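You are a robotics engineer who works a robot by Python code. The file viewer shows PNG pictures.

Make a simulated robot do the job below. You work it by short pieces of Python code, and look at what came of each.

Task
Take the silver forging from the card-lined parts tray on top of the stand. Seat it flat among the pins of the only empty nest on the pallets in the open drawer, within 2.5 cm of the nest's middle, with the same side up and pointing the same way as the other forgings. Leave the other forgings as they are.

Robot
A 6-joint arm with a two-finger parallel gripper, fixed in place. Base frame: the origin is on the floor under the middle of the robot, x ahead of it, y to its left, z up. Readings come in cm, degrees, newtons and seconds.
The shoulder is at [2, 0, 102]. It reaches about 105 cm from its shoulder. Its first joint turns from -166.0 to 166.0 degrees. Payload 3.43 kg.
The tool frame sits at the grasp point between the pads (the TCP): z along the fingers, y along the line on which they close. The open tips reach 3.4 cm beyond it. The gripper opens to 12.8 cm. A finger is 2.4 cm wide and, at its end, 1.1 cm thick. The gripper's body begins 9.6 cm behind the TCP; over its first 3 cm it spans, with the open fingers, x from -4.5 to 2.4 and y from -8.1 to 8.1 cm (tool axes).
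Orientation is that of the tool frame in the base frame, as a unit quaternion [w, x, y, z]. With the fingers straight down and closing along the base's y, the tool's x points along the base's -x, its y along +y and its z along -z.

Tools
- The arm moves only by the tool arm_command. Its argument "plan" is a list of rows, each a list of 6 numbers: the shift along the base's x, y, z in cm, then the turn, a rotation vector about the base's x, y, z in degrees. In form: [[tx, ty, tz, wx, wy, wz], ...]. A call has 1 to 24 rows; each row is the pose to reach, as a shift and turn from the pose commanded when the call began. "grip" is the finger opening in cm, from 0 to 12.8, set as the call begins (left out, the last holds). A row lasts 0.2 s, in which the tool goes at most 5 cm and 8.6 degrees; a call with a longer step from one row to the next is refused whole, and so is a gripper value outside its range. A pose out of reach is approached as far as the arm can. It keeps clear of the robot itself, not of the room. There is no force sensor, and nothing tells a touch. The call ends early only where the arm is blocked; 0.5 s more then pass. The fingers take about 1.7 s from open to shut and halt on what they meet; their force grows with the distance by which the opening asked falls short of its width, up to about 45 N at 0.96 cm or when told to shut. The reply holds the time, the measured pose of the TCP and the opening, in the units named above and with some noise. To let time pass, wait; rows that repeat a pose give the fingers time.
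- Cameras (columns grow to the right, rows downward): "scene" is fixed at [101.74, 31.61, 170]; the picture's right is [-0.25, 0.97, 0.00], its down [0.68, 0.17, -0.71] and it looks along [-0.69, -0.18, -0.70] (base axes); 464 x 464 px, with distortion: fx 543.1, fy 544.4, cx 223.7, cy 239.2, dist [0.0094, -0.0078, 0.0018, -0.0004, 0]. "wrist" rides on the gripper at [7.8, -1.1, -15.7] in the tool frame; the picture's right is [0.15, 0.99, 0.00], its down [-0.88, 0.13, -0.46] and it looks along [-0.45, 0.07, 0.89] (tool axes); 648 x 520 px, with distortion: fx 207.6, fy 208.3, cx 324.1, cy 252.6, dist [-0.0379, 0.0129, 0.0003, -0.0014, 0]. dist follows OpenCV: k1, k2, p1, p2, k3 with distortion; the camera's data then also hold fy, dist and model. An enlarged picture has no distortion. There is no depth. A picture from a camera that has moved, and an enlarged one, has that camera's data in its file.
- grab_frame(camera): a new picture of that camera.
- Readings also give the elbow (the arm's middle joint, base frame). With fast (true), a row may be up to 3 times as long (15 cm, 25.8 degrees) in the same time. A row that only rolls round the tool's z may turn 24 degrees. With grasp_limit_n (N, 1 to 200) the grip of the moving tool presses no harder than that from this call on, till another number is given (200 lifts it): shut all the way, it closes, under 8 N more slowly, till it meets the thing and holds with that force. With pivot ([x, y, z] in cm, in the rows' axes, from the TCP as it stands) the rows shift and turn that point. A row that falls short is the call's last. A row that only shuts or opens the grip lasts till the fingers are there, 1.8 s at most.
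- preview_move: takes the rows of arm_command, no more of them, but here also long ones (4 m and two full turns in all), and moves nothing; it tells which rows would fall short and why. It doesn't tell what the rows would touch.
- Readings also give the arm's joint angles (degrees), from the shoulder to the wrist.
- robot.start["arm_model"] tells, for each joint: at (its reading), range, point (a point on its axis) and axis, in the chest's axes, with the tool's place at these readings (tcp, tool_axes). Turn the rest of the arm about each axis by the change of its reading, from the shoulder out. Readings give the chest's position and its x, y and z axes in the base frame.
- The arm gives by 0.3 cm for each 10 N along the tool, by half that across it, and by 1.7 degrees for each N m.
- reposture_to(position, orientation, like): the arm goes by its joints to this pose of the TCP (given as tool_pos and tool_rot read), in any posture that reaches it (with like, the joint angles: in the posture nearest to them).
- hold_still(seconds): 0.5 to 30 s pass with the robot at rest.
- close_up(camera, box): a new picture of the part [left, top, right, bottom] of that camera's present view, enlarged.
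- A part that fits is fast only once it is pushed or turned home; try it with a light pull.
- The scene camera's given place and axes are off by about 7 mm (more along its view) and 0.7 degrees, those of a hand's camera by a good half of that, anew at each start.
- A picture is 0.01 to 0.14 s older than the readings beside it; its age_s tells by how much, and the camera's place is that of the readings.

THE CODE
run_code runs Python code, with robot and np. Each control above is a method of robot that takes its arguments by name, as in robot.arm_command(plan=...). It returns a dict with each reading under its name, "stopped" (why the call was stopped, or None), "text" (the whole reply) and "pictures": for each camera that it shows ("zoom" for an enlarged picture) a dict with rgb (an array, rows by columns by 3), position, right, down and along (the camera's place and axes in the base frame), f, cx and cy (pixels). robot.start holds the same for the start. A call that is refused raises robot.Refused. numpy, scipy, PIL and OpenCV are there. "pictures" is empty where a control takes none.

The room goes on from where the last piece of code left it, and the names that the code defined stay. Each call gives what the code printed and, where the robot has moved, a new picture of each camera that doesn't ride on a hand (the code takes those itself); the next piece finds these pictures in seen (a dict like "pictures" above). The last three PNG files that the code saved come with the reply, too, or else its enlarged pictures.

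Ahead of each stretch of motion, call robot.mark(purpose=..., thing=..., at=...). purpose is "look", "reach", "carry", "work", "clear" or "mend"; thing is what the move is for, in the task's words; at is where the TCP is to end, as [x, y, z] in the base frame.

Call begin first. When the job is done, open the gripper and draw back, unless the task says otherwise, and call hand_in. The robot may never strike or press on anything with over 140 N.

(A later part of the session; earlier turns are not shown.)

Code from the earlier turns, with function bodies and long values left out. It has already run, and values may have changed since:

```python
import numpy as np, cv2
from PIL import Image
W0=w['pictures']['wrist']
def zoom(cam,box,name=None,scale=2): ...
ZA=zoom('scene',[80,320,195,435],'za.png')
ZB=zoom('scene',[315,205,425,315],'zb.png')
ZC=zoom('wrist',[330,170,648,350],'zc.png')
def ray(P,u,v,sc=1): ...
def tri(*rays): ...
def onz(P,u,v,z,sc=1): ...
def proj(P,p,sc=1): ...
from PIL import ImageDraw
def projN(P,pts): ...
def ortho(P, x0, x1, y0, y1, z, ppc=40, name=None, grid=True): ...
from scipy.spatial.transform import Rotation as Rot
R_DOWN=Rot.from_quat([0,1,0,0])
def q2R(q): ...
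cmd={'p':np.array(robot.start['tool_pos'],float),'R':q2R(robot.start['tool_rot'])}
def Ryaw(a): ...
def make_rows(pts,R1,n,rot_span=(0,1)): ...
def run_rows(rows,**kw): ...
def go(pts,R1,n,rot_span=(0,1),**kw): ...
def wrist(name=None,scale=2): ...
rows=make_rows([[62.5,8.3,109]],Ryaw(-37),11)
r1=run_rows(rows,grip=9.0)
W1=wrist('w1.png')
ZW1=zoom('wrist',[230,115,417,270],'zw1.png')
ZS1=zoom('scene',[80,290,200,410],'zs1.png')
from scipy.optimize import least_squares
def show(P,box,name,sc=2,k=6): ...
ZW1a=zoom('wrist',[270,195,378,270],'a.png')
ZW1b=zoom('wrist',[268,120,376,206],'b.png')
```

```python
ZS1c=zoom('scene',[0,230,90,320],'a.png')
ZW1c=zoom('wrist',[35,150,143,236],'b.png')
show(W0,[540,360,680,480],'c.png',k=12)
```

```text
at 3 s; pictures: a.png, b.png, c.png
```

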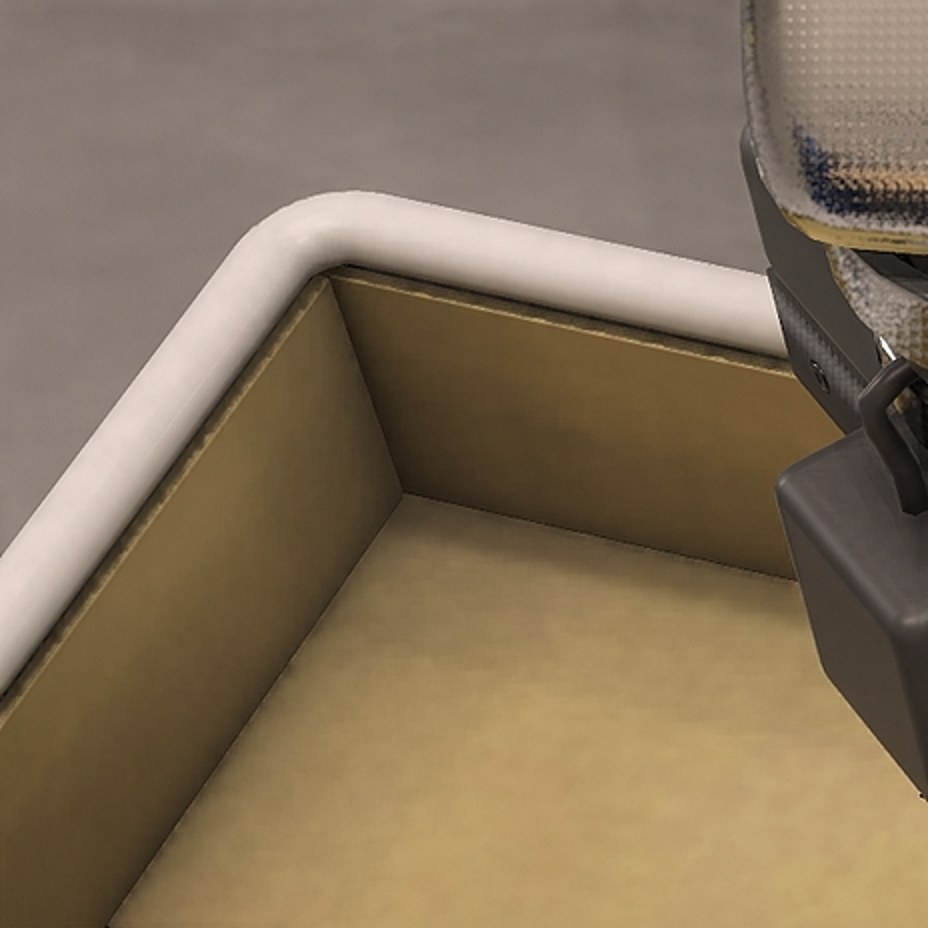

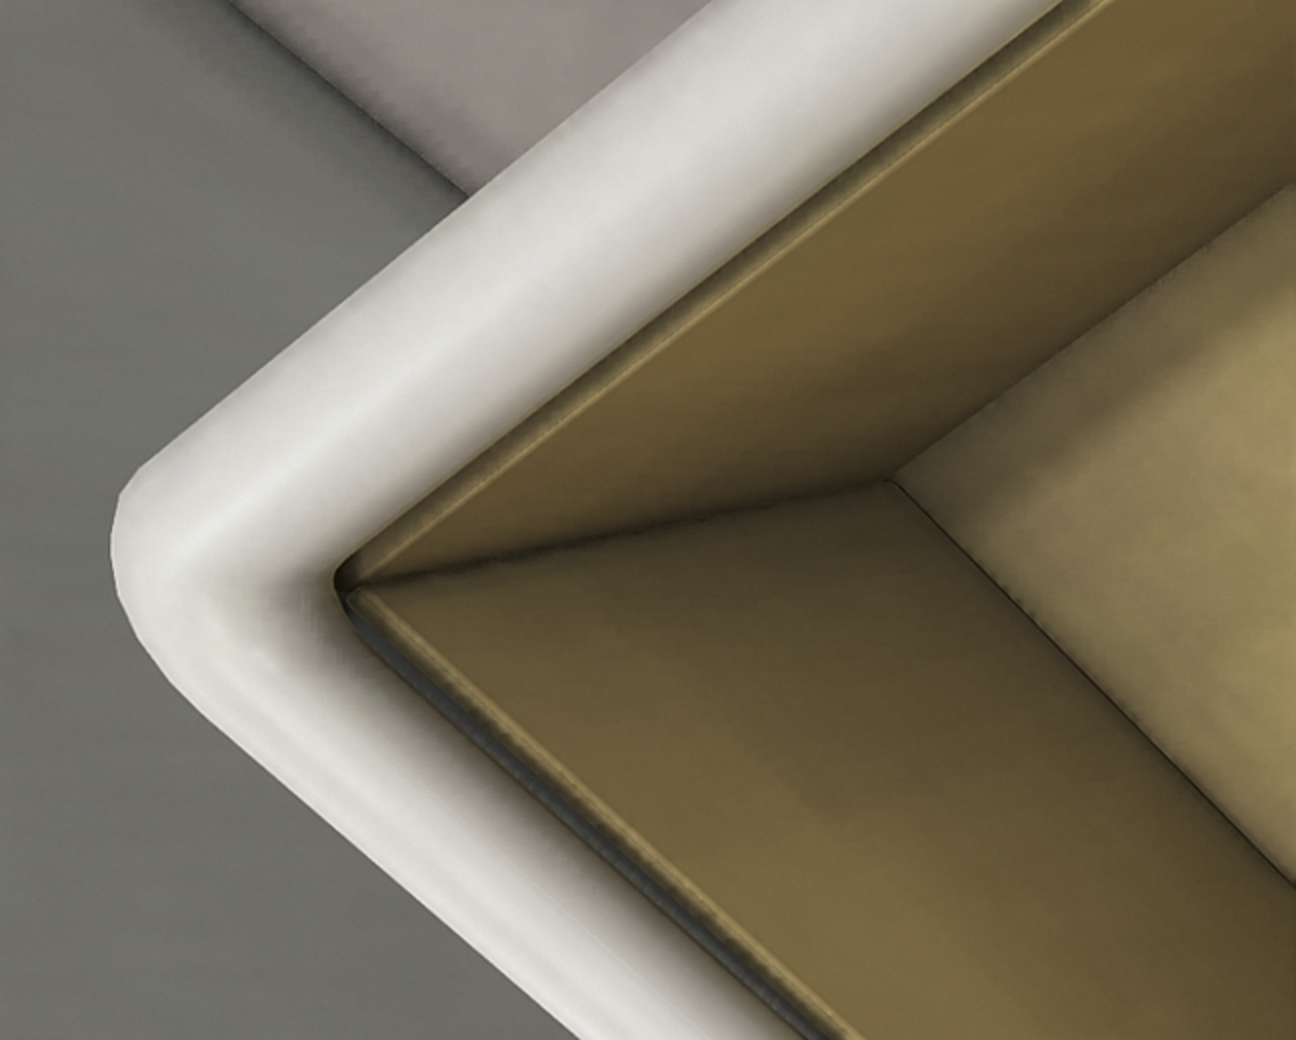

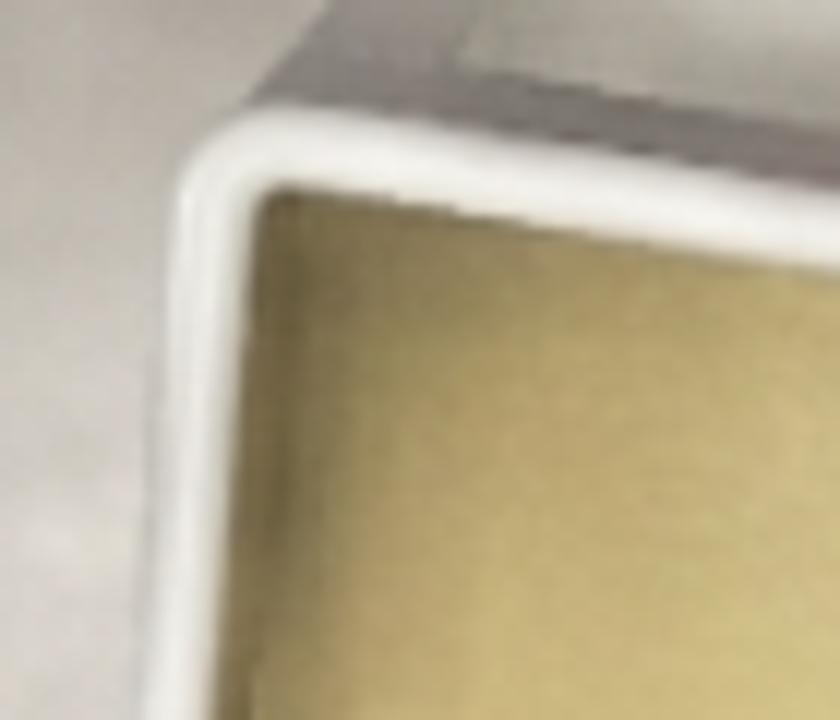

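```python
def corr(P,c):
    # c: translation (camera axes, cm) and rotation (camera axes, deg)
    M=np.array([P['right'],P['down'],P['along']],float).T
    U,_,Vt=np.linalg.svd(M); M=U@Vt
    Q=dict(P); Q['position']=np.array(P['position'])+M@c[:3]
    M2=M@Rot.from_rotvec(c[3:6],degrees=True).as_matrix()
    Q['right'],Q['down'],Q['along']=M2.T
    return Q
OBS=[] # name, cam('s'/'w'), picture, u, v (2x), sigma in deg
def ob(n,c,P,u,v,s=1.5): OBS.append((n,c,P,u,v,s))
for n,a,b in [('A',(176,583),(1085,191)),('B',(257,480),(1180,110)),('C',(295,450),(1214,84)),('D',(302,742),(1082,284)),('E',(547,558),(1290,152))]:
    ob(n,'s',ZB,*a,3); ob(n,'w',ZC,*b,2)
for n,a,b in [('h3a',(356,676),(1116,181)),('h3b',(462,760),(1131,224)),('h3c',(388,815),(1071,267)),('h3d',(285,724),(1059,223)),('h1a',(362,464),(1220,29)),('h1b',(471,542),(1239,75)),('h1c',(425,583),(1194,113))]:
    ob(n,'s',ZB,*a,3); ob(n,'w',ZC,*b,2.5)
for n,a,b,c in [('L1',(386,527),(621,361),(253.3,604)),('L2',(417,572),(726,368),(260.3,614.3)),('L3',(133,692),(569,770),(176,658.3)),('L4',(165,741),(664,776),(185,670)),('trig',(270,467),(378,379),(205.3,579))]:
    ob(n,'s',ZA,*a,2); ob(n,'w',ZW1a,*b,3); ob(n,'w',ZC,*c,2)
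for n,a,b,c in [('dot',(711,326),(767,533),None),('H1',(754,143),(478,115),(371,453.3)),('H2',(791,166),(578,95),(385.7,462.3)),('H3',(798,230),(697,207),None)]:
    ob(n,'s',ZA,*a,3); ob(n,'w',ZW1b,*b,4)
    if c: ob(n,'w',ZC,*c,2)
ob('fc','s',ZS1c,403,492,2); ob('fc','w',ZW1c,891,480,3)
ob('tc','s',ZS1c,329,278,3); ob('tc','w',ZW1c,362,586,5)
TOOLOBS=[]  # tool point, reading, cam, picture, u, v, sigma
def tp(r): return np.array(r['tool_pos']),q2R(r['tool_rot'])
TOOLOBS+= [((-1,-1),r1,'s',ZS1,207,321,5),((1,-1),r1,'s',ZS1,311,260,5),((1,-1),r1,'w',ZW1,351,683,5),((-1,-1),r1,'w',ZW1,349,830,6),((1,1),r1,'w',ZW1,977,767,5),((-1,1),r1,'w',ZW1,942,905,5),
           ((1,1),robot.start,'w',ZC,250,404,3),((-1,1),robot.start,'w',ZC,225,487,3)]
def BA(verbose=True):
    names=sorted(set(o[0] for o in OBS))
    X0=[tri(*[ray(o[2],o[3],o[4],2) for o in OBS if o[0]==n])[0] for n in names]
    keys=sorted(set(tuple(np.round(o[2]['position'],0)) for o in OBS if o[1]=='w'))
    def unpack(x): return x[:6],x[6:12],x[12:15],x[15:15+6*len(keys)].reshape(-1,6),x[15+6*len(keys):].reshape(-1,3)
    def res(x):
        cs,cw,ft,jit,X=unpack(x); r=[]
        for n,c,P,u,v,s in OBS:
            cc=cs if c=='s' else cw+jit[keys.index(tuple(np.round(P['position'],0)))]
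            r+=list((proj(corr(P,cc),X[names.index(n)],2)-[u,v])/s)
        for (sx,sy),rd,c,P,u,v,s in TOOLOBS:
            p,R=tp(rd); pt=p+R.apply([sx*(1.2+ft[0]),sy*(rd['width']/2+ft[1]),3.4+ft[2]])
            r+=list((proj(corr(P,cs if c=='s' else cw),pt,2)-[u,v])/s)
        r+=list(cs/[.5,.5,.8,.5,.5,.5])+list(cw/[.25,.25,.4,.3,.3,.3])+list(ft/[.15,.1,.1])+list((jit/[.04,.04,.04,.08,.08,.08]).ravel())
        return np.array(r)
    sol=least_squares(res,np.r_[np.zeros(15+6*len(keys)),np.ravel(X0)],loss='soft_l1')
    cs,cw,ft,jit,X=unpack(sol.x)
    cov=np.linalg.inv(sol.jac.T@sol.jac); sd=unpack(np.sqrt(np.diag(cov)))
    if verbose:
        print('cs',cs,sd[0],'\ncw',cw,sd[1],'\nft',ft,'\njit',jit)
        rr=res(sol.x)
        for i,n in enumerate(names): print(n,X[i],sd[4][i],[np.round(np.hypot(*rr[2*j:2*j+2]),1).item() for j,o in enumerate(OBS) if o[0]==n])
        print(rr[2*len(OBS):2*len(OBS)+2*len(TOOLOBS)])
    return cs,cw,dict(zip(names,X)),dict(zip(keys,jit))
cs,cw,PT,JIT=BA()
```

```text
cs [ 0.01  0.16 -0.54  0.02  0.22  0.02] [0.39 0.37 0.41 0.24 0.27 0.28] 
cw [ 0.07 -0.01  0.2  -0.2  -0.58  0.44] [0.08 0.1  0.19 0.25 0.19 0.23] 
ft [-0.06  0.07 -0.01] 
jit [[-0.01  0.01  0.01 -0.03 -0.03 -0.  ]
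 [-0.   -0.01 -0.01  0.01 -0.01  0.01]]
A [35.66 35.33 99.45] [0.19 0.22 0.29] [0.3, 0.2]
B [32.26 36.71 99.51] [0.2  0.24 0.3 ] [0.6, 0.4]
C [31.18 37.41 99.45] [0.2  0.25 0.3 ] [0.1, 0.0]
D [39.31 38.22 99.42] [0.18 0.22 0.29] [0.3, 0.3]
E [33.04 42.75 99.41] [0.21 0.27 0.32] [0.8, 0.5]
H1 [53.28 11.04 96.31] [0.1  0.08 0.22] [0.3, 0.5, 1.0]
H2 [53.63 11.98 96.34] [0.1  0.08 0.22] [0.4, 0.1, 0.9]
H3 [55.03 12.54 96.27] [0.1  0.08 0.23] [0.1, 0.0]
L1 [63.59  7.16 96.79] [0.07 0.07 0.19] [0.6, 0.9, 2.3]
L2 [64.29  8.11 96.71] [0.07 0.08 0.19] [1.3, 1.1, 0.6]
L3 [67.94  3.96 96.87] [0.07 0.08 0.2 ] [0.7, 0.4, 1.4]
L4 [68.65  4.91 96.78] [0.07 0.08 0.2 ] [0.2, 0.6, 3.1]
dot [57.98 11.74 96.92] [0.08 0.08 0.22] [0.0, 0.0]
fc [ 45.6  -17.62  94.64] [0.2  0.27 0.38] [0.1, 0.1]
h1a [28.9  39.05 97.1 ] [0.23 0.26 0.33] [0.2, 0.2]
h1b [30.34 41.57 96.84] [0.23 0.27 0.34] [0.6, 0.6]
h1c [31.97 40.66 97.  ] [0.22 0.26 0.33] [0.5, 0.4]
h3a [35.01 39.42 97.01] [0.21 0.25 0.32] [0.4, 0.5]
h3b [36.64 41.74 96.85] [0.21 0.25 0.33] [0.6, 0.7]
h3c [38.76 40.29 97.06] [0.2  0.24 0.32] [0.6, 0.8]
h3d [36.99 38.02 97.24] [0.2  0.23 0.31] [0.6, 0.8]
tc [ 45.63 -17.57 100.25] [0.19 0.26 0.33] [0.2, 0.1]
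trig [62.58  4.35 96.13] [0.07 0.08 0.19] [0.4, 0.3, 0.3]
[-0.3   0.04 -0.06 -0.13  0.82 -0.16  0.05 -0.41  0.31 -0.3   0.04 -0.38
 -0.09  0.61 -0.31  0.64]
at 3 s; pictures: none, as the robot has not moved
```

```python
N1=zoom('scene',[380,225,464,315],'a.png')
N2=zoom('scene',[332,155,412,235],'b.png')
N3=zoom('scene',[384,163,464,243],'c.png')
```

```text
at 3 s; pictures: a.png, b.png, c.png
```

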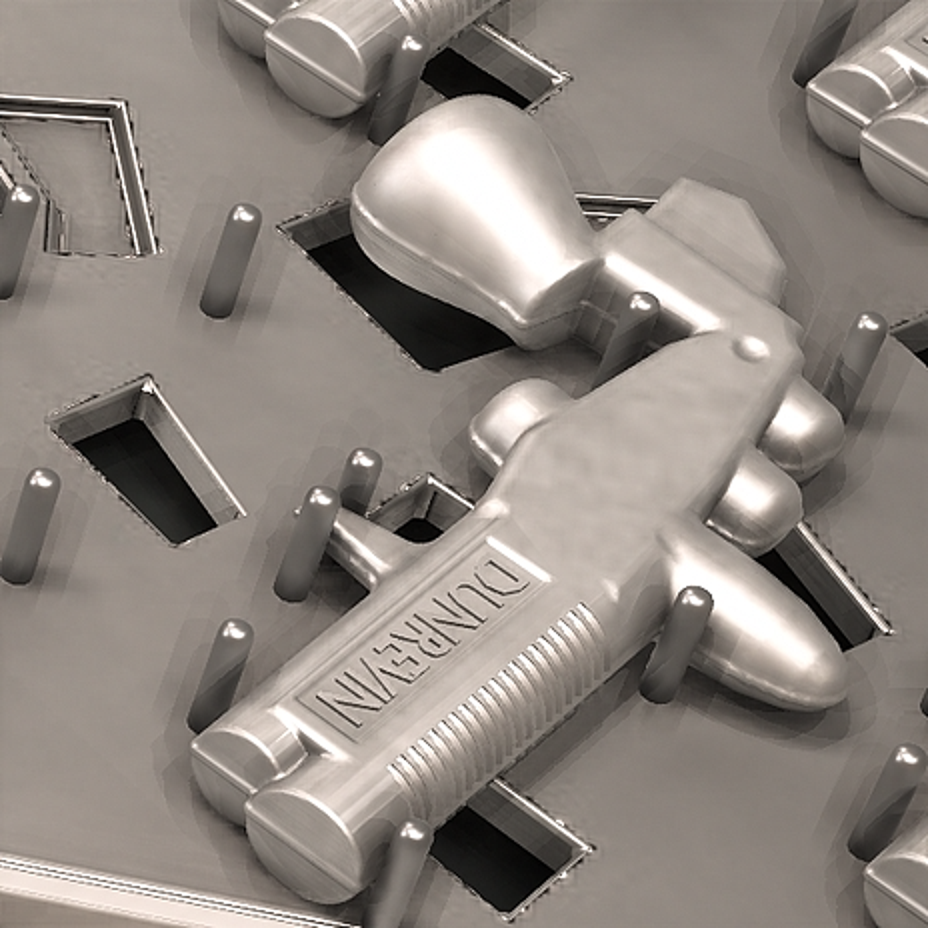

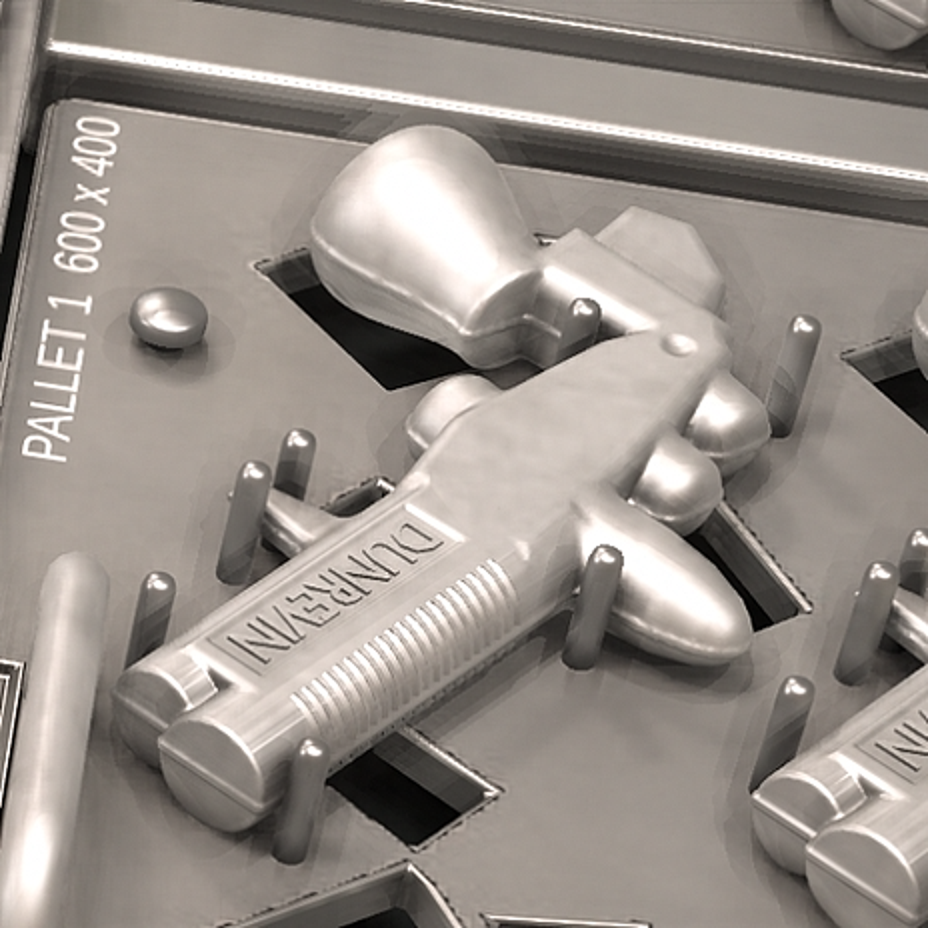

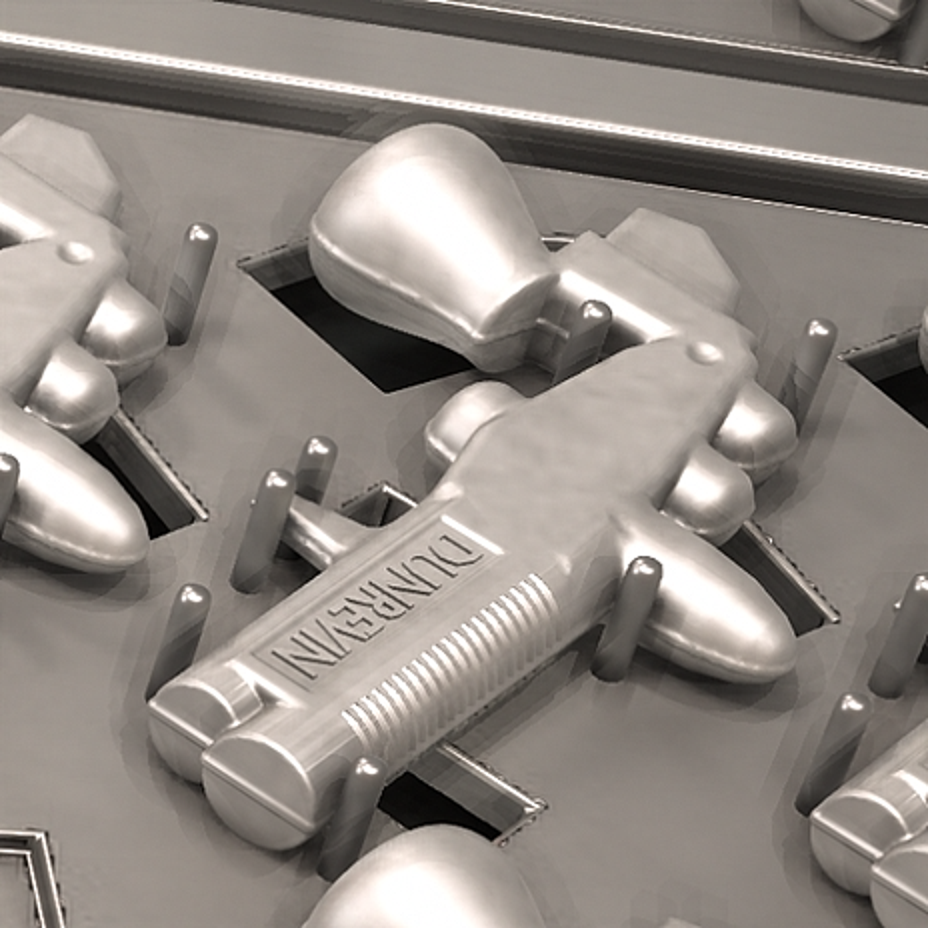

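```python
NF={'N1':(N1,dict(L1=(490,537),L2=(552,580),L3=(298,698),L4=(355,746),dot=(750,347),H1=(681,186),H2=(740,207),H3=(776,268),trig=(300,512)),dict(A=(236,630),B=(321,498),C=(365,460),D=(413,833),E=(694,598),F=(643,302),G=(871,323))),
'N2':(N2,dict(L1=(407,505),L2=(462,541),L3=(207,646),L4=(257,688),dot=(677,344),H1=(633,214),H2=(687,230),H3=(717,282),trig=(233,495)),dict(A=(157,582),B=(255,471),C=(299,439),D=(311,749),E=(606,555),F=(585,308),G=(804,325))),
'N3':(N3,dict(L1=(443,514),L2=(502,551),L3=(255,653),L4=(310,694),dot=(704,352),H1=(642,216),H2=(697,231),H3=(731,282),trig=(255,502)),dict(A=(194,594),B=(278,479),C=(320,447),D=(368,768),E=(646,567),F=(595,311),G=(821,329)))}
E0=dict(A=(176,584),B=(257,481),C=(295,451),D=(302,742),E=(547,559),F=(531,327),G=(713,343))
zp=99.45
pins0={k:onz(corr(ZB,cs),*v,zp,2) for k,v in E0.items()}
print(pins0)
c0=np.array([62.,8.5,96.8])
for nm,(P,F,PN) in NF.items():
    Pc=corr(P,cs)
    pn={k:onz(Pc,*v,zp,2) for k,v in PN.items()}
    print(nm,'pin shift',np.array([pn[k]-pins0[k] for k in pn])[:,:2].T)
    def res(x):
        R=Rot.from_rotvec(x[3:],degrees=True)
        return np.concatenate([proj(Pc,R.apply(PT[k]-c0)+x[:3],2)-v for k,v in F.items()])
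    x0=np.r_[np.mean(list(pn.values()),0),0,0,0]
    sol=least_squares(res,x0); print(sol.x,res(sol.x).round(1))
    sol=least_squares(lambda x:np.r_[res(x),(x[2]-99.3)*100],x0); print(sol.x,res(sol.x).round(1))
```

```text
{'A': array([35.66, 35.34, 99.45]), 'B': array([32.29, 36.7 , 99.45]), 'C': array([31.2 , 37.41, 99.45]), 'D': array([39.32, 38.22, 99.45]), 'E': array([33.04, 42.77, 99.45]), 'F': array([26.13, 42.11, 99.45]), 'G': array([25.65, 46.  , 99.45])}
N1 pin shift [[ 0.06  0.06  0.06  0.1   0.07  0.06  0.08]
 [10.72 10.68 10.69 10.68 10.68 10.7  10.68]]
[ 32.44  51.06 100.86   3.28  -3.6    1.66] [-1.6  4.7 -1.7  2.  -2.8  1.8  2.5 -2.7  3.1 -3.1 -1.2  3.9 -2.4 -0.1
  1.5 -2.4  2.5 -4.1]
[30.89 51.47 99.3   3.75 -2.61  1.37] [-2.2  5.2 -4.   1.9 -1.7  1.9  1.8 -3.3  0.5 -2.6  0.5  4.  -1.9 -0.3
  0.5 -2.9  6.6 -3.7]
N2 pin shift [[-18.98 -19.03 -19.02 -18.98 -19.   -18.97 -18.97]
 [  0.     0.03   0.01  -0.01   0.01   0.03  -0.02]]
[ 13.5   40.52 100.58   3.32  -2.54   1.97] [-1.8  7.2 -0.9  5.  -3.2 -0.1  2.7 -5.8  2.9 -3.4 -1.5  1.9 -1.7 -0.6
  1.  -2.2  2.4 -2.1]
[11.89 40.66 99.3   3.69 -1.85  1.57] [-2.2  7.5 -2.7  5.  -2.3  0.   2.2 -6.1  0.8 -2.9 -0.2  2.  -1.4 -0.7
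  0.1 -2.5  5.7 -2. ]
N3 pin shift [[-18.95 -18.98 -18.95 -18.92 -18.94 -18.91 -18.9 ]
 [ 10.71  10.69  10.68  10.67  10.7   10.68  10.66]]
[ 13.24  51.18 100.4    3.56  -2.95   1.25] [-1.   4.9  0.2  2.8 -4.5  1.3  0.9 -2.2  2.3 -6.4 -3.8  1.7 -1.9  0.8
  2.4  1.3  5.4 -4.2]
[11.85 51.47 99.3   3.88 -2.4   1.  ] [-1.4  5.2 -1.4  2.7 -3.8  1.5  0.4 -2.5  0.5 -6.2 -2.6  1.8 -1.6  0.7
  1.6  1.   8.2 -4. ]
at 3 s; pictures: none, as the robot has not moved
```

```python
Rtn=Rot.from_rotvec([3.55,-2.7,1.4],degrees=True)   # tray pose -> nest pose
hd=(PT['L1']+PT['L2']-PT['L3']-PT['L4']); hn=Rtn.apply(hd/np.linalg.norm(hd)); print(hn,np.degrees(np.arctan2(hn[1],-hn[0])))
un=np.r_[hn[:2],0];un/=np.linalg.norm(un); wn=np.array([0,0,1.]); vn=np.cross(un,wn); print(un,vn)
Bn=np.array([un,vn,wn]).T; Bt=Rtn.inv().as_matrix()@Bn
labt=np.mean([PT[k] for k in('L1','L2','L3','L4')],0)
Ot=labt-1.1*Bt[:,2]
PM={k:Bt.T@(PT[k]-Ot) for k in ('L1','L2','L3','L4','dot','H1','H2','H3','trig')}
print(PM)
# nest origin from N1, shifted by one pitch
Pc=corr(N1,cs)
for zt in (99.3,99.8):
    labn=np.mean([onz(Pc,*NF['N1'][1][k],zt,2) for k in('L1','L2','L3','L4')],0)-[0.07,10.69,0]
    On=labn-[0,0,1.1]
    print(zt,On,{k:(Bn.T@(p-On))[:2] for k,p in pins0.items()})
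labn=np.mean([onz(Pc,*NF['N1'][1][k],99.3,2) for k in('L1','L2','L3','L4')],0)-[0.07,10.69,0]; On=labn-[0,0,1.1]
PINS={k:(Bn.T@(p-On)) for k,p in pins0.items()}
def partview(P,O,B,w=0,ppc=50,ur=(-6,16),vr=(-9,8)):
    us=ur[1]-np.arange(int((ur[1]-ur[0])*ppc))/ppc; vs=vr[0]+np.arange(int((vr[1]-vr[0])*ppc))/ppc
    V,U=np.meshgrid(vs,us); pts=O+U[...,None]*B[:,0]+V[...,None]*B[:,1]+w*B[:,2]
    a,b=projN(P,pts)
    I=Image.fromarray(cv2.remap(P['rgb'],a.astype(np.float32),b.astype(np.float32),cv2.INTER_CUBIC))
    d=ImageDraw.Draw(I); f=lambda u,v:((v-vr[0])*ppc,(ur[1]-u)*ppc)
    for u in range(ur[0],ur[1]+1):
        for v in range(vr[0],vr[1]+1):
            c=f(u,v); d.ellipse([c[0]-1,c[1]-1,c[0]+1,c[1]+1],fill=(255,0,0))
        d.text((0,f(u,0)[1]-5),str(u),fill=(0,255,255))
    for v in range(vr[0],vr[1]+1): d.text((f(0,v)[0]-3,0),str(v),fill=(0,255,255))
    return I,d,f
I,d,f=partview(corr(ZW1,cw),Ot,Bt)
for k,p in PINS.items():
    c=f(p[0],p[1]); d.ellipse([c[0]-15,c[1]-15,c[0]+15,c[1]+15],outline=(0,0,255),width=2); d.text(c,k,fill=(0,0,255))
holes=[[(362,464),(471,542),(425,583),(305,505)],[(356,676),(462,760),(388,815),(285,724)],[(635,477),(715,590),(657,614),(552,514)],[(444,205),(533,335),(373,385),(264,270)]]
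for h in holes:
    q=[Bn.T@(onz(corr(ZB,cs),*x,97.0,2)-On) for x in h]; d.polygon([f(a[0],a[1]) for a in q],outline=(0,160,0))
I.save('a.png')
```

```text
[-0.82  0.57 -0.02] 34.98413912812991
[-0.82  0.57  0.  ] [ 0.57  0.82 -0.  ]
{'L1': array([ 2.7 , -0.59,  1.06]), 'L2': array([2.7 , 0.59, 1.06]), 'L3': array([-2.7 , -0.6 ,  1.14]), 'L4': array([-2.71,  0.6 ,  1.14]), 'dot': array([ 9.94, -0.24,  1.2 ]), 'H1': array([13.3 , -3.54,  0.31]), 'H2': array([13.58, -2.58,  0.43]), 'H3': array([12.78, -1.29,  0.45]), 'trig': array([ 1.85, -3.39,  0.17])}
99.3 [34.94 38.44 98.2 ] {'A': array([-2.37, -2.13]), 'B': array([ 1.17, -2.94]), 'C': array([ 2.47, -2.98]), 'D': array([-3.71,  2.33]), 'E': array([4.03, 2.46]), 'F': array([ 9.32, -2.04]), 'G': array([11.94,  0.87])}
99.8 [35.41 38.32 98.7 ] {'A': array([-1.91, -2.3 ]), 'B': array([ 1.63, -3.11]), 'C': array([ 2.93, -3.16]), 'D': array([-3.25,  2.16]), 'E': array([4.49, 2.29]), 'F': array([ 9.78, -2.21]), 'G': array([12.4,  0.7])}
at 3 s; pictures: a.png
```

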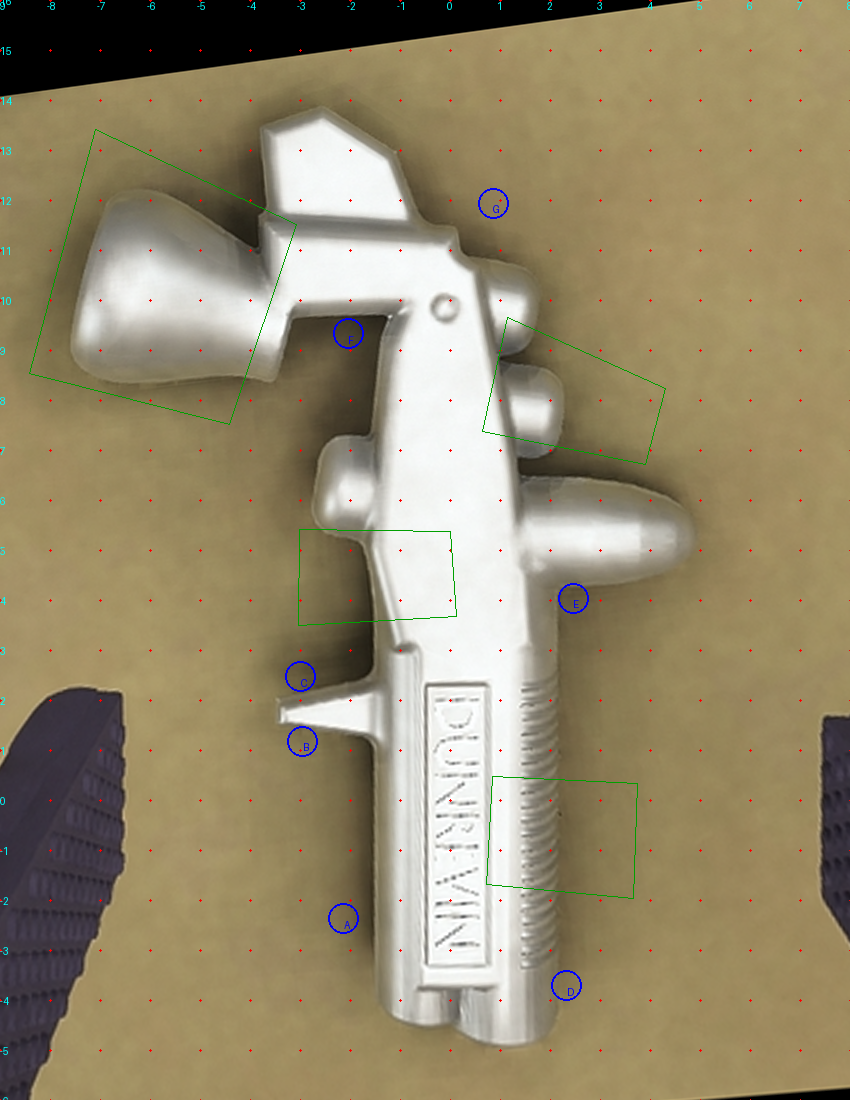

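```python
Rg=Rot.from_matrix(np.array([Bt[:,0],Bt[:,1],-Bt[:,2]]).T)
gp=Ot+Bt@np.array([-0.6,0.31,2.75])
pre=gp+Bt[:,2]*2.0
print(gp,pre,(Rg*R_DOWN.inv()).as_rotvec(degrees=True))
rows=make_rows([gp+Bt[:,2]*5.5+[-0.4,0.2,0],pre],Rg,7,rot_span=(0,0.8))
print(rows)
print(robot.preview_move(plan=rows.tolist())['text'])
robot.mark(purpose='reach',thing='silver forging in the parts tray',at=[float(x) for x in gp])
r2=run_rows(rows,grip=6.0)
W2=wrist()
ZW2=zoom('wrist',[200,100,449,300],'a.png')
ZW2a=zoom('wrist',[270,185,378,271],'b.png')
ZS2=zoom('scene',[75,335,175,435],'c.png')
```

```text
[66.86  6.03 98.41] [ 66.96   6.15 100.4 ] [ -4.27   1.53 -36.37]
[[ 0.55 -0.19 -0.35 -0.24  0.19  0.04]
 [ 1.85 -0.65 -1.32 -0.87  0.68  0.15]
 [ 3.26 -1.19 -2.82 -1.72  1.36  0.3 ]
 [ 4.14 -1.64 -4.63 -2.65  2.09  0.47]
 [ 4.37 -1.94 -6.47 -3.5   2.76  0.61]
 [ 4.45 -2.1  -7.99 -3.5   2.76  0.61]
 [ 4.46 -2.15 -8.6  -3.5   2.76  0.61]]
every row is in reach
t: 5.0
tool_pos: [67.02, 6.02, 100.34]
tool_rot: [-0.013, 0.313, 0.949, -0.038]
width: 5.99
joint angles: [-6.7, 36.2, 0.0, 68.3, -3.4, 78.7, 44.0]
elbow: [28.75, 2.96, 131.84]
joints allow a turn about the tool's z of: [120.0, -210.0]
chest position: [0.07, 0.05, 101.89]
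chest axes: [[1.0, 0.0003, -0.0005], [-0.0003, 1.0, 0.0], [0.0005, 0.0, 1.0]]
cmd [ 66.96   6.15 100.4 ] stopped None
at 5 s; pictures: scene, a.png, b.png, c.png
```

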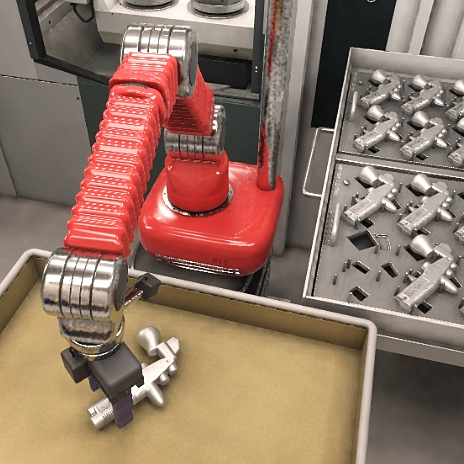

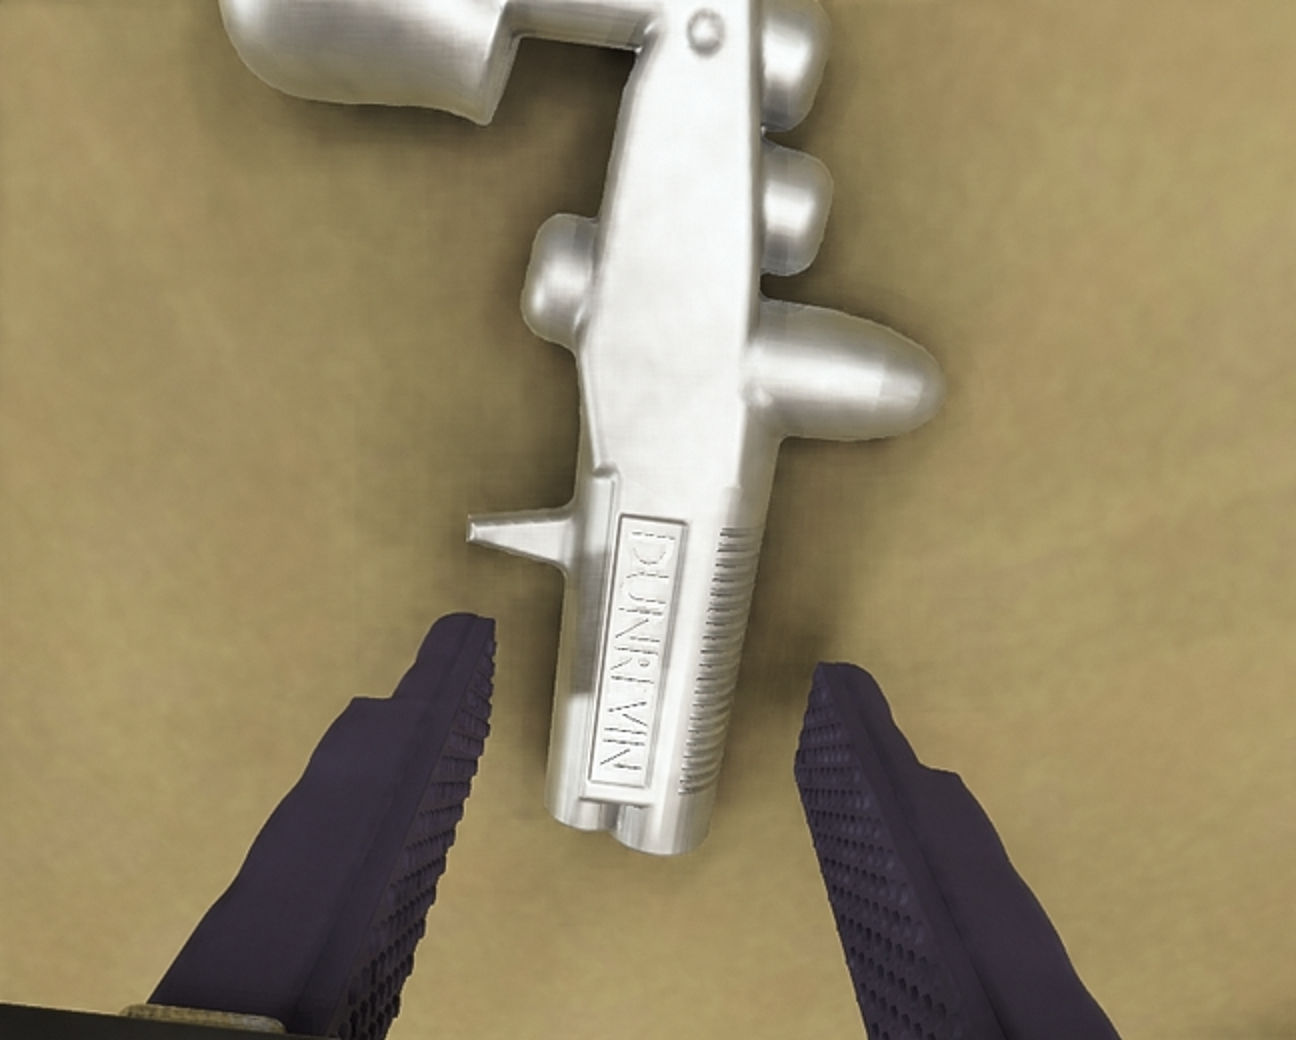

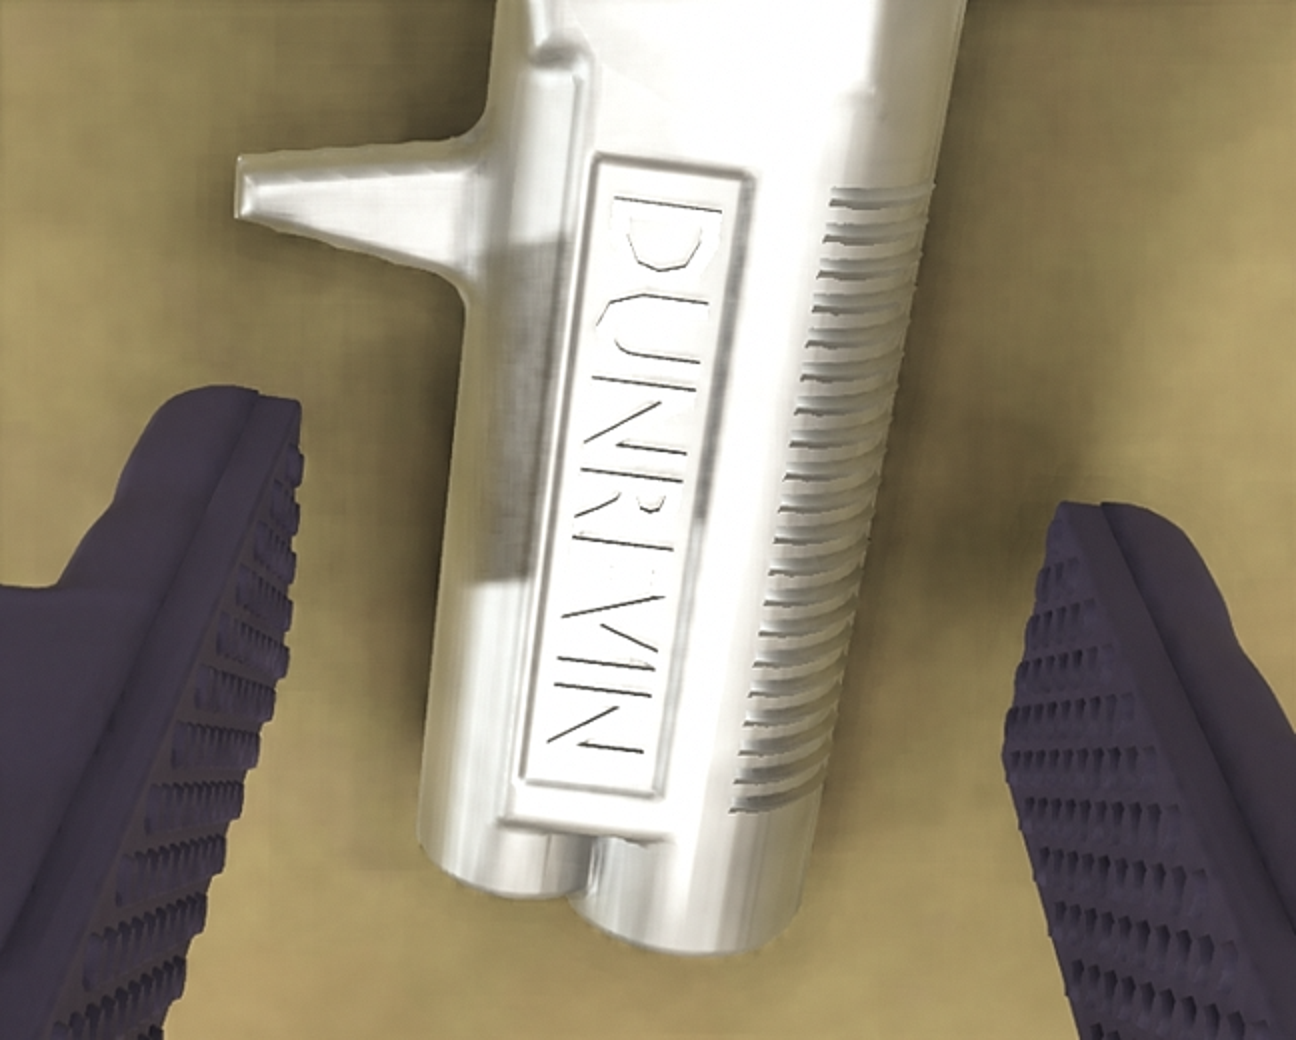

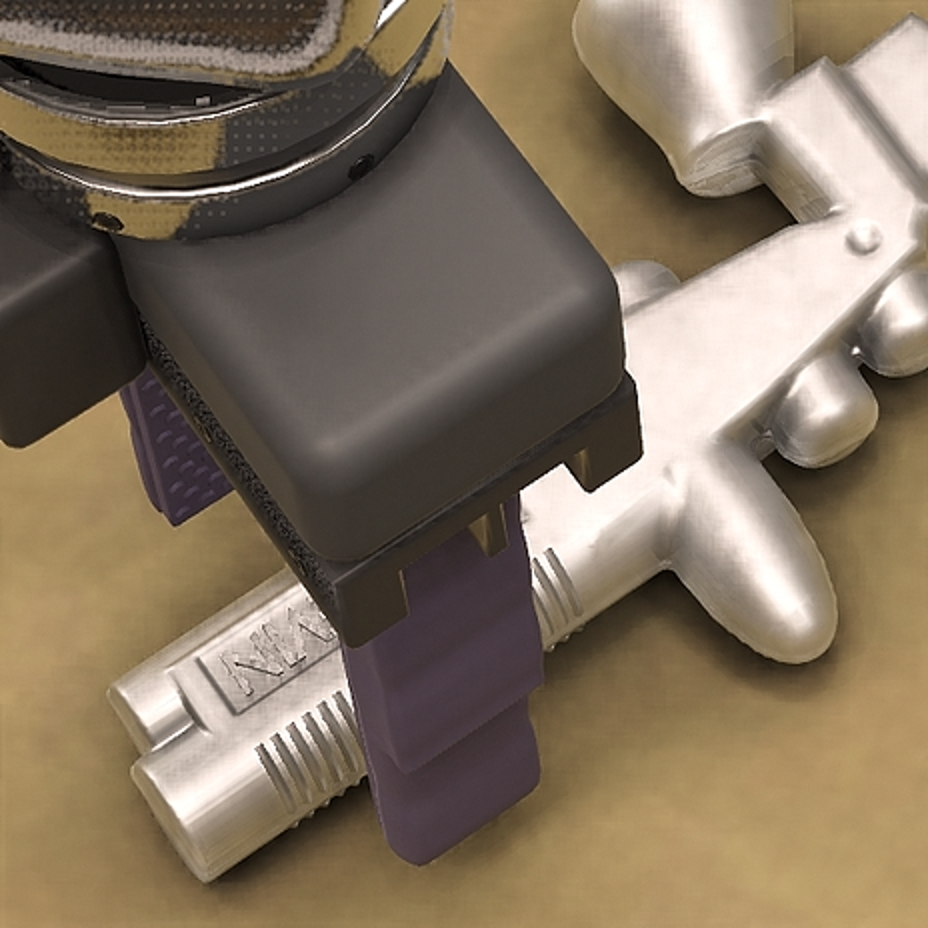

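```python
ZW2b=zoom('wrist',[225,30,400,170],'a.png')
for n,a in [('L1',(594,155)),('L2',(752,172)),('L3',(520,781)),('L4',(659,796)),('trig',(246,188))]: ob(n,'w',ZW2a,*a,3.5)
ob('dot','w',ZW2,705,32,2.5)
TOOLOBS+=[((-1,-1),r2,'s',ZS2,177,526,5),((1,-1),r2,'w',ZW2a,300,401,8),((1,1),r2,'w',ZW2a,1060,503,8),((-1,1),r2,'w',ZW2a,1005,745,10),((-1,-1),r2,'w',ZW2a,289,655,12)]
cs,cw,PT,JIT=BA()
for k in('H1','H2','H3'): print(k,proj(corr(ZW2b,cw),PT[k],2))
p,R=tp(r2)
for k in('L1','L2','L3','L4','trig','dot'): print(k,R.inv().apply(PT[k]-p))
```

```text
cs [ 0.13  0.36 -0.34  0.18  0.08 -0.03] [0.37 0.39 0.33 0.25 0.26 0.24] 
cw [ 0.02  0.13  0.23 -0.08 -0.57  0.2 ] [0.07 0.09 0.17 0.2  0.16 0.22] 
ft [-0.06  0.05 -0.02] 
jit [[-0.01  0.01  0.01 -0.03 -0.02 -0.  ]
 [-0.01 -0.05 -0.01  0.11 -0.01  0.  ]
 [ 0.    0.04  0.01 -0.05 -0.    0.01]]
A [35.55 35.15 99.45] [0.17 0.19 0.27] [0.3, 0.2]
B [32.16 36.53 99.5 ] [0.18 0.21 0.28] [0.6, 0.4]
C [31.07 37.21 99.45] [0.19 0.22 0.28] [0.1, 0.1]
D [39.19 38.04 99.4 ] [0.17 0.19 0.27] [0.3, 0.2]
E [32.91 42.56 99.39] [0.2  0.23 0.29] [0.8, 0.5]
H1 [53.22 10.94 96.34] [0.09 0.07 0.2 ] [0.4, 0.5, 0.9]
H2 [53.56 11.88 96.37] [0.09 0.07 0.2 ] [0.4, 0.1, 0.8]
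H3 [54.97 12.45 96.29] [0.09 0.07 0.22] [0.1, 0.1]
L1 [63.53  7.09 96.82] [0.06 0.06 0.17] [1.1, 0.6, 2.4, 0.6]
L2 [64.22  8.07 96.73] [0.06 0.06 0.17] [1.8, 0.7, 0.7, 0.4]
L3 [67.89  3.93 96.91] [0.06 0.06 0.17] [0.7, 0.3, 1.4, 0.2]
L4 [68.59  4.89 96.8 ] [0.06 0.06 0.17] [0.6, 0.4, 3.2, 0.6]
dot [57.92 11.66 96.95] [0.08 0.06 0.2 ] [0.1, 0.2, 0.2]
fc [ 45.69 -17.62  94.83] [0.19 0.25 0.35] [0.0, 0.0]
h1a [28.78 38.85 97.1 ] [0.21 0.23 0.3 ] [0.3, 0.2]
h1b [30.21 41.37 96.82] [0.21 0.24 0.31] [0.6, 0.6]
h1c [31.84 40.46 96.99] [0.2  0.23 0.3 ] [0.4, 0.4]
h3a [34.88 39.22 97.  ] [0.19 0.21 0.29] [0.5, 0.5]
h3b [36.5  41.55 96.83] [0.2  0.22 0.3 ] [0.6, 0.7]
h3c [38.63 40.11 97.04] [0.19 0.21 0.29] [0.5, 0.7]
h3d [36.87 37.84 97.22] [0.19 0.2  0.29] [0.6, 0.8]
tc [ 45.75 -17.54 100.44] [0.18 0.25 0.31] [0.1, 0.1]
trig [62.53  4.3  96.17] [0.06 0.06 0.17] [0.3, 0.2, 0.3, 0.0]
[ 0.14  0.52  0.35  0.42  1.95 -1.61  0.85 -1.64  0.93 -1.25  0.55 -1.37
  0.56 -0.25  0.24 -0.26 -1.1  -0.52 -0.48  2.26 -2.12  2.33 -1.82  2.49
 -1.09  1.79]
H1 [541.59 122.92]
H2 [638.81  97.29]
H3 [756.53 224.85]
L1 [ 3.44 -0.93  3.61]
L2 [3.47 0.28 3.6 ]
L3 [-1.94 -0.89  3.51]
L4 [-1.93  0.31  3.52]
trig [ 2.58 -3.71  4.48]
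dot [10.67 -0.61  3.45]
at 5 s; pictures: a.png
```

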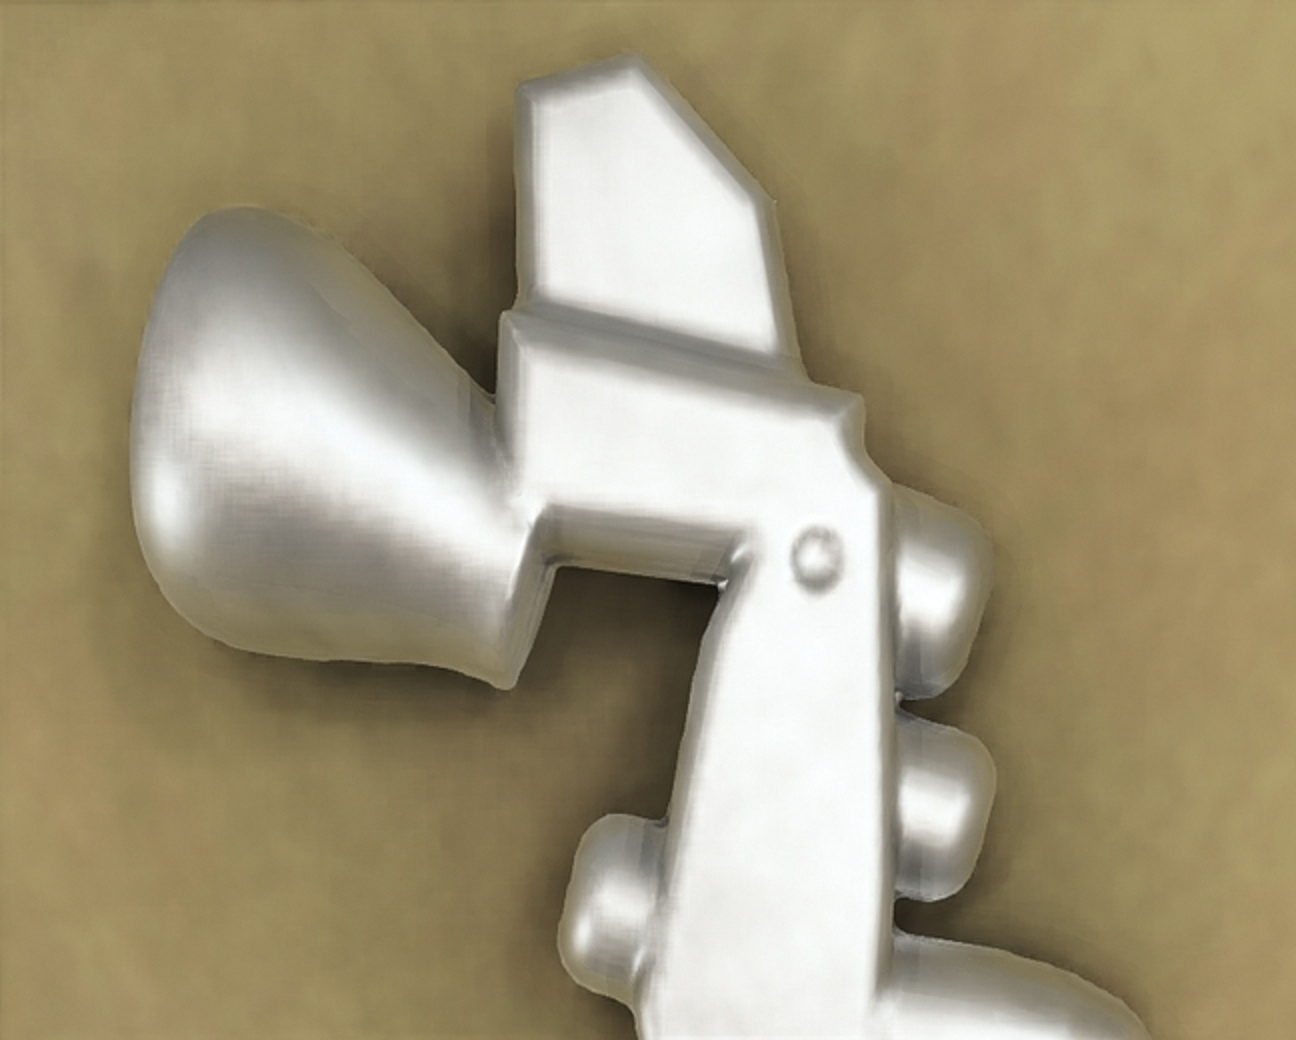

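```python
def camM(P):
    M=np.array([P['right'],P['down'],P['along']],float).T; U,_,Vt=np.linalg.svd(M); return U@Vt
np.set_printoptions(precision=3,suppress=True)
for rd,P in [(robot.start,W0),(r1,W1),(r2,W2),(r2,ZW2a),(r2,ZW2b)]:
    p,R=tp(rd); print(R.inv().apply(P['position']-p),(R.inv()*Rot.from_matrix(camM(P))).as_rotvec(degrees=True), P['position'])
g=robot.grab_frame(camera='wrist'); print(g.keys())
```

```text
[  7.722  -1.056 -15.538] [-22.511 -19.385  79.935] [ 37.05 -12.63 137.73]
[  7.699  -1.181 -15.773] [-22.433 -19.321  79.847] [ 55.67  11.91 124.7 ]
[  7.911  -1.009 -15.813] [-22.222 -19.254  79.895] [ 60.83  10.93 116.19]
[  7.911  -1.009 -15.813] [-22.222 -19.254  79.895] [ 60.83  10.93 116.19]
[  7.911  -1.009 -15.813] [-22.222 -19.254  79.895] [ 60.83  10.93 116.19]
dict_keys(['stopped', 'text', 'taken', 'pictures'])
at 5 s; pictures: none, as the robot has not moved
```

```python
CT=np.array([7.78,-1.08,-15.71]); CR=Rot.from_rotvec([-22.39,-19.32,79.89],degrees=True)
def toolfromcam(P):
    R=Rot.from_matrix(camM(P))*CR.inv(); return np.array(P['position'])-R.apply(CT),R
for rd,P in [(robot.start,W0),(r1,W1),(r2,W2)]:
    rd['cam']=P; p,R=toolfromcam(P); print(p,rd['tool_pos'],(R*R_DOWN.inv()).as_rotvec(degrees=True))
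print(cmd['p'],(cmd['R']*R_DOWN.inv()).as_rotvec(degrees=True))
def tp(r): return toolfromcam(r['cam'])
for n,a in [('H1',(540,115)),('H2',(632,92)),('H3',(753,218))]: ob(n,'w',ZW2b,*a,5)
cs,cw,PT,JIT=BA()
p,R=tp(r2)
for k in('L1','L2','L3','L4','trig','dot','H1','H2','H3'): print(k,R.inv().apply(PT[k]-p))
```

```text
[ 44.86  -11.557 122.034] [44.77, -11.59, 122.19] [-0.057 -0.113  0.064]
[ 62.597   8.135 109.007] [62.58, 8.26, 108.94] [  0.126  -0.152 -36.79 ]
[ 66.916   6.167 100.418] [67.02, 6.02, 100.34] [ -4.459   1.682 -36.492]
[ 66.96   6.15 100.4 ] [ -4.269   1.534 -36.366]
cs [-0.094  0.365 -0.251  0.249  0.167 -0.211] [0.369 0.395 0.305 0.251 0.252 0.23 ] 
cw [-0.041  0.155  0.177 -0.035 -0.489  0.275] [0.066 0.083 0.165 0.189 0.158 0.203] 
ft [-0.057  0.069 -0.013] 
jit [[-0.005  0.009  0.006 -0.035 -0.017 -0.002]
 [-0.015 -0.048 -0.006  0.099 -0.018 -0.016]
 [ 0.003  0.038  0.001 -0.037 -0.006  0.023]]
A [35.552 35.048 99.68 ] [0.161 0.18  0.254] [0.2, 0.2]
B [32.164 36.419 99.744] [0.17  0.198 0.267] [0.7, 0.5]
C [31.084 37.104 99.695] [0.173 0.201 0.268] [0.0, 0.0]
D [39.183 37.941 99.635] [0.163 0.18  0.256] [0.2, 0.2]
E [32.919 42.434 99.647] [0.184 0.217 0.28 ] [0.8, 0.6]
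H1 [53.203 10.932 96.466] [0.082 0.068 0.189] [0.2, 0.5, 1.0, 0.1]
H2 [53.541 11.852 96.486] [0.08  0.069 0.184] [0.2, 0.4, 1.1, 0.7]
H3 [54.944 12.428 96.421] [0.079 0.067 0.199] [0.1, 0.2, 0.2]
L1 [63.492  7.087 96.914] [0.055 0.054 0.167] [1.0, 0.7, 2.4, 0.5]
L2 [64.183  8.072 96.832] [0.056 0.054 0.165] [1.8, 0.6, 0.7, 0.5]
L3 [67.843  3.929 96.986] [0.058 0.059 0.166] [0.9, 0.4, 1.5, 0.2]
L4 [68.545  4.893 96.884] [0.059 0.058 0.166] [0.5, 0.3, 3.2, 0.5]
dot [57.891 11.653 97.083] [0.068 0.06  0.19 ] [0.2, 0.1, 0.2]
fc [ 45.654 -17.635  94.819] [0.171 0.253 0.347] [0.1, 0.0]
h1a [28.797 38.738 97.36 ] [0.193 0.217 0.288] [0.3, 0.2]
h1b [30.218 41.252 97.092] [0.197 0.222 0.295] [0.6, 0.5]
h1c [31.851 40.345 97.251] [0.191 0.213 0.288] [0.4, 0.4]
h3a [34.882 39.12  97.247] [0.184 0.199 0.28 ] [0.4, 0.5]
h3b [36.495 41.441 97.087] [0.188 0.203 0.287] [0.5, 0.6]
h3c [38.616 40.007 97.284] [0.182 0.192 0.28 ] [0.6, 0.7]
h3d [36.865 37.742 97.467] [0.179 0.19  0.276] [0.6, 0.7]
tc [ 45.705 -17.585 100.409] [0.17  0.249 0.305] [0.3, 0.2]
trig [62.494  4.302 96.253] [0.055 0.056 0.168] [0.4, 0.2, 0.2, 0.1]
[-1.142  0.567 -0.744  0.444  0.741 -0.347 -0.089 -0.528  0.059 -0.182
 -0.25  -0.235  0.397  0.105  0.156 -0.066  0.761 -1.058  0.519 -0.041
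 -0.11   0.067 -0.334  0.987 -0.464  0.542]
L1 [ 3.288 -1.007  3.609]
L2 [3.318 0.198 3.592]
L3 [-2.088 -0.963  3.515]
L4 [-2.079  0.233  3.519]
trig [ 2.43  -3.776  4.496]
dot [10.506 -0.684  3.438]
H1 [13.843 -3.99   4.339]
H2 [14.119 -3.055  4.243]
H3 [13.334 -1.756  4.199]
at 5 s; pictures: none, as the robot has not moved
```

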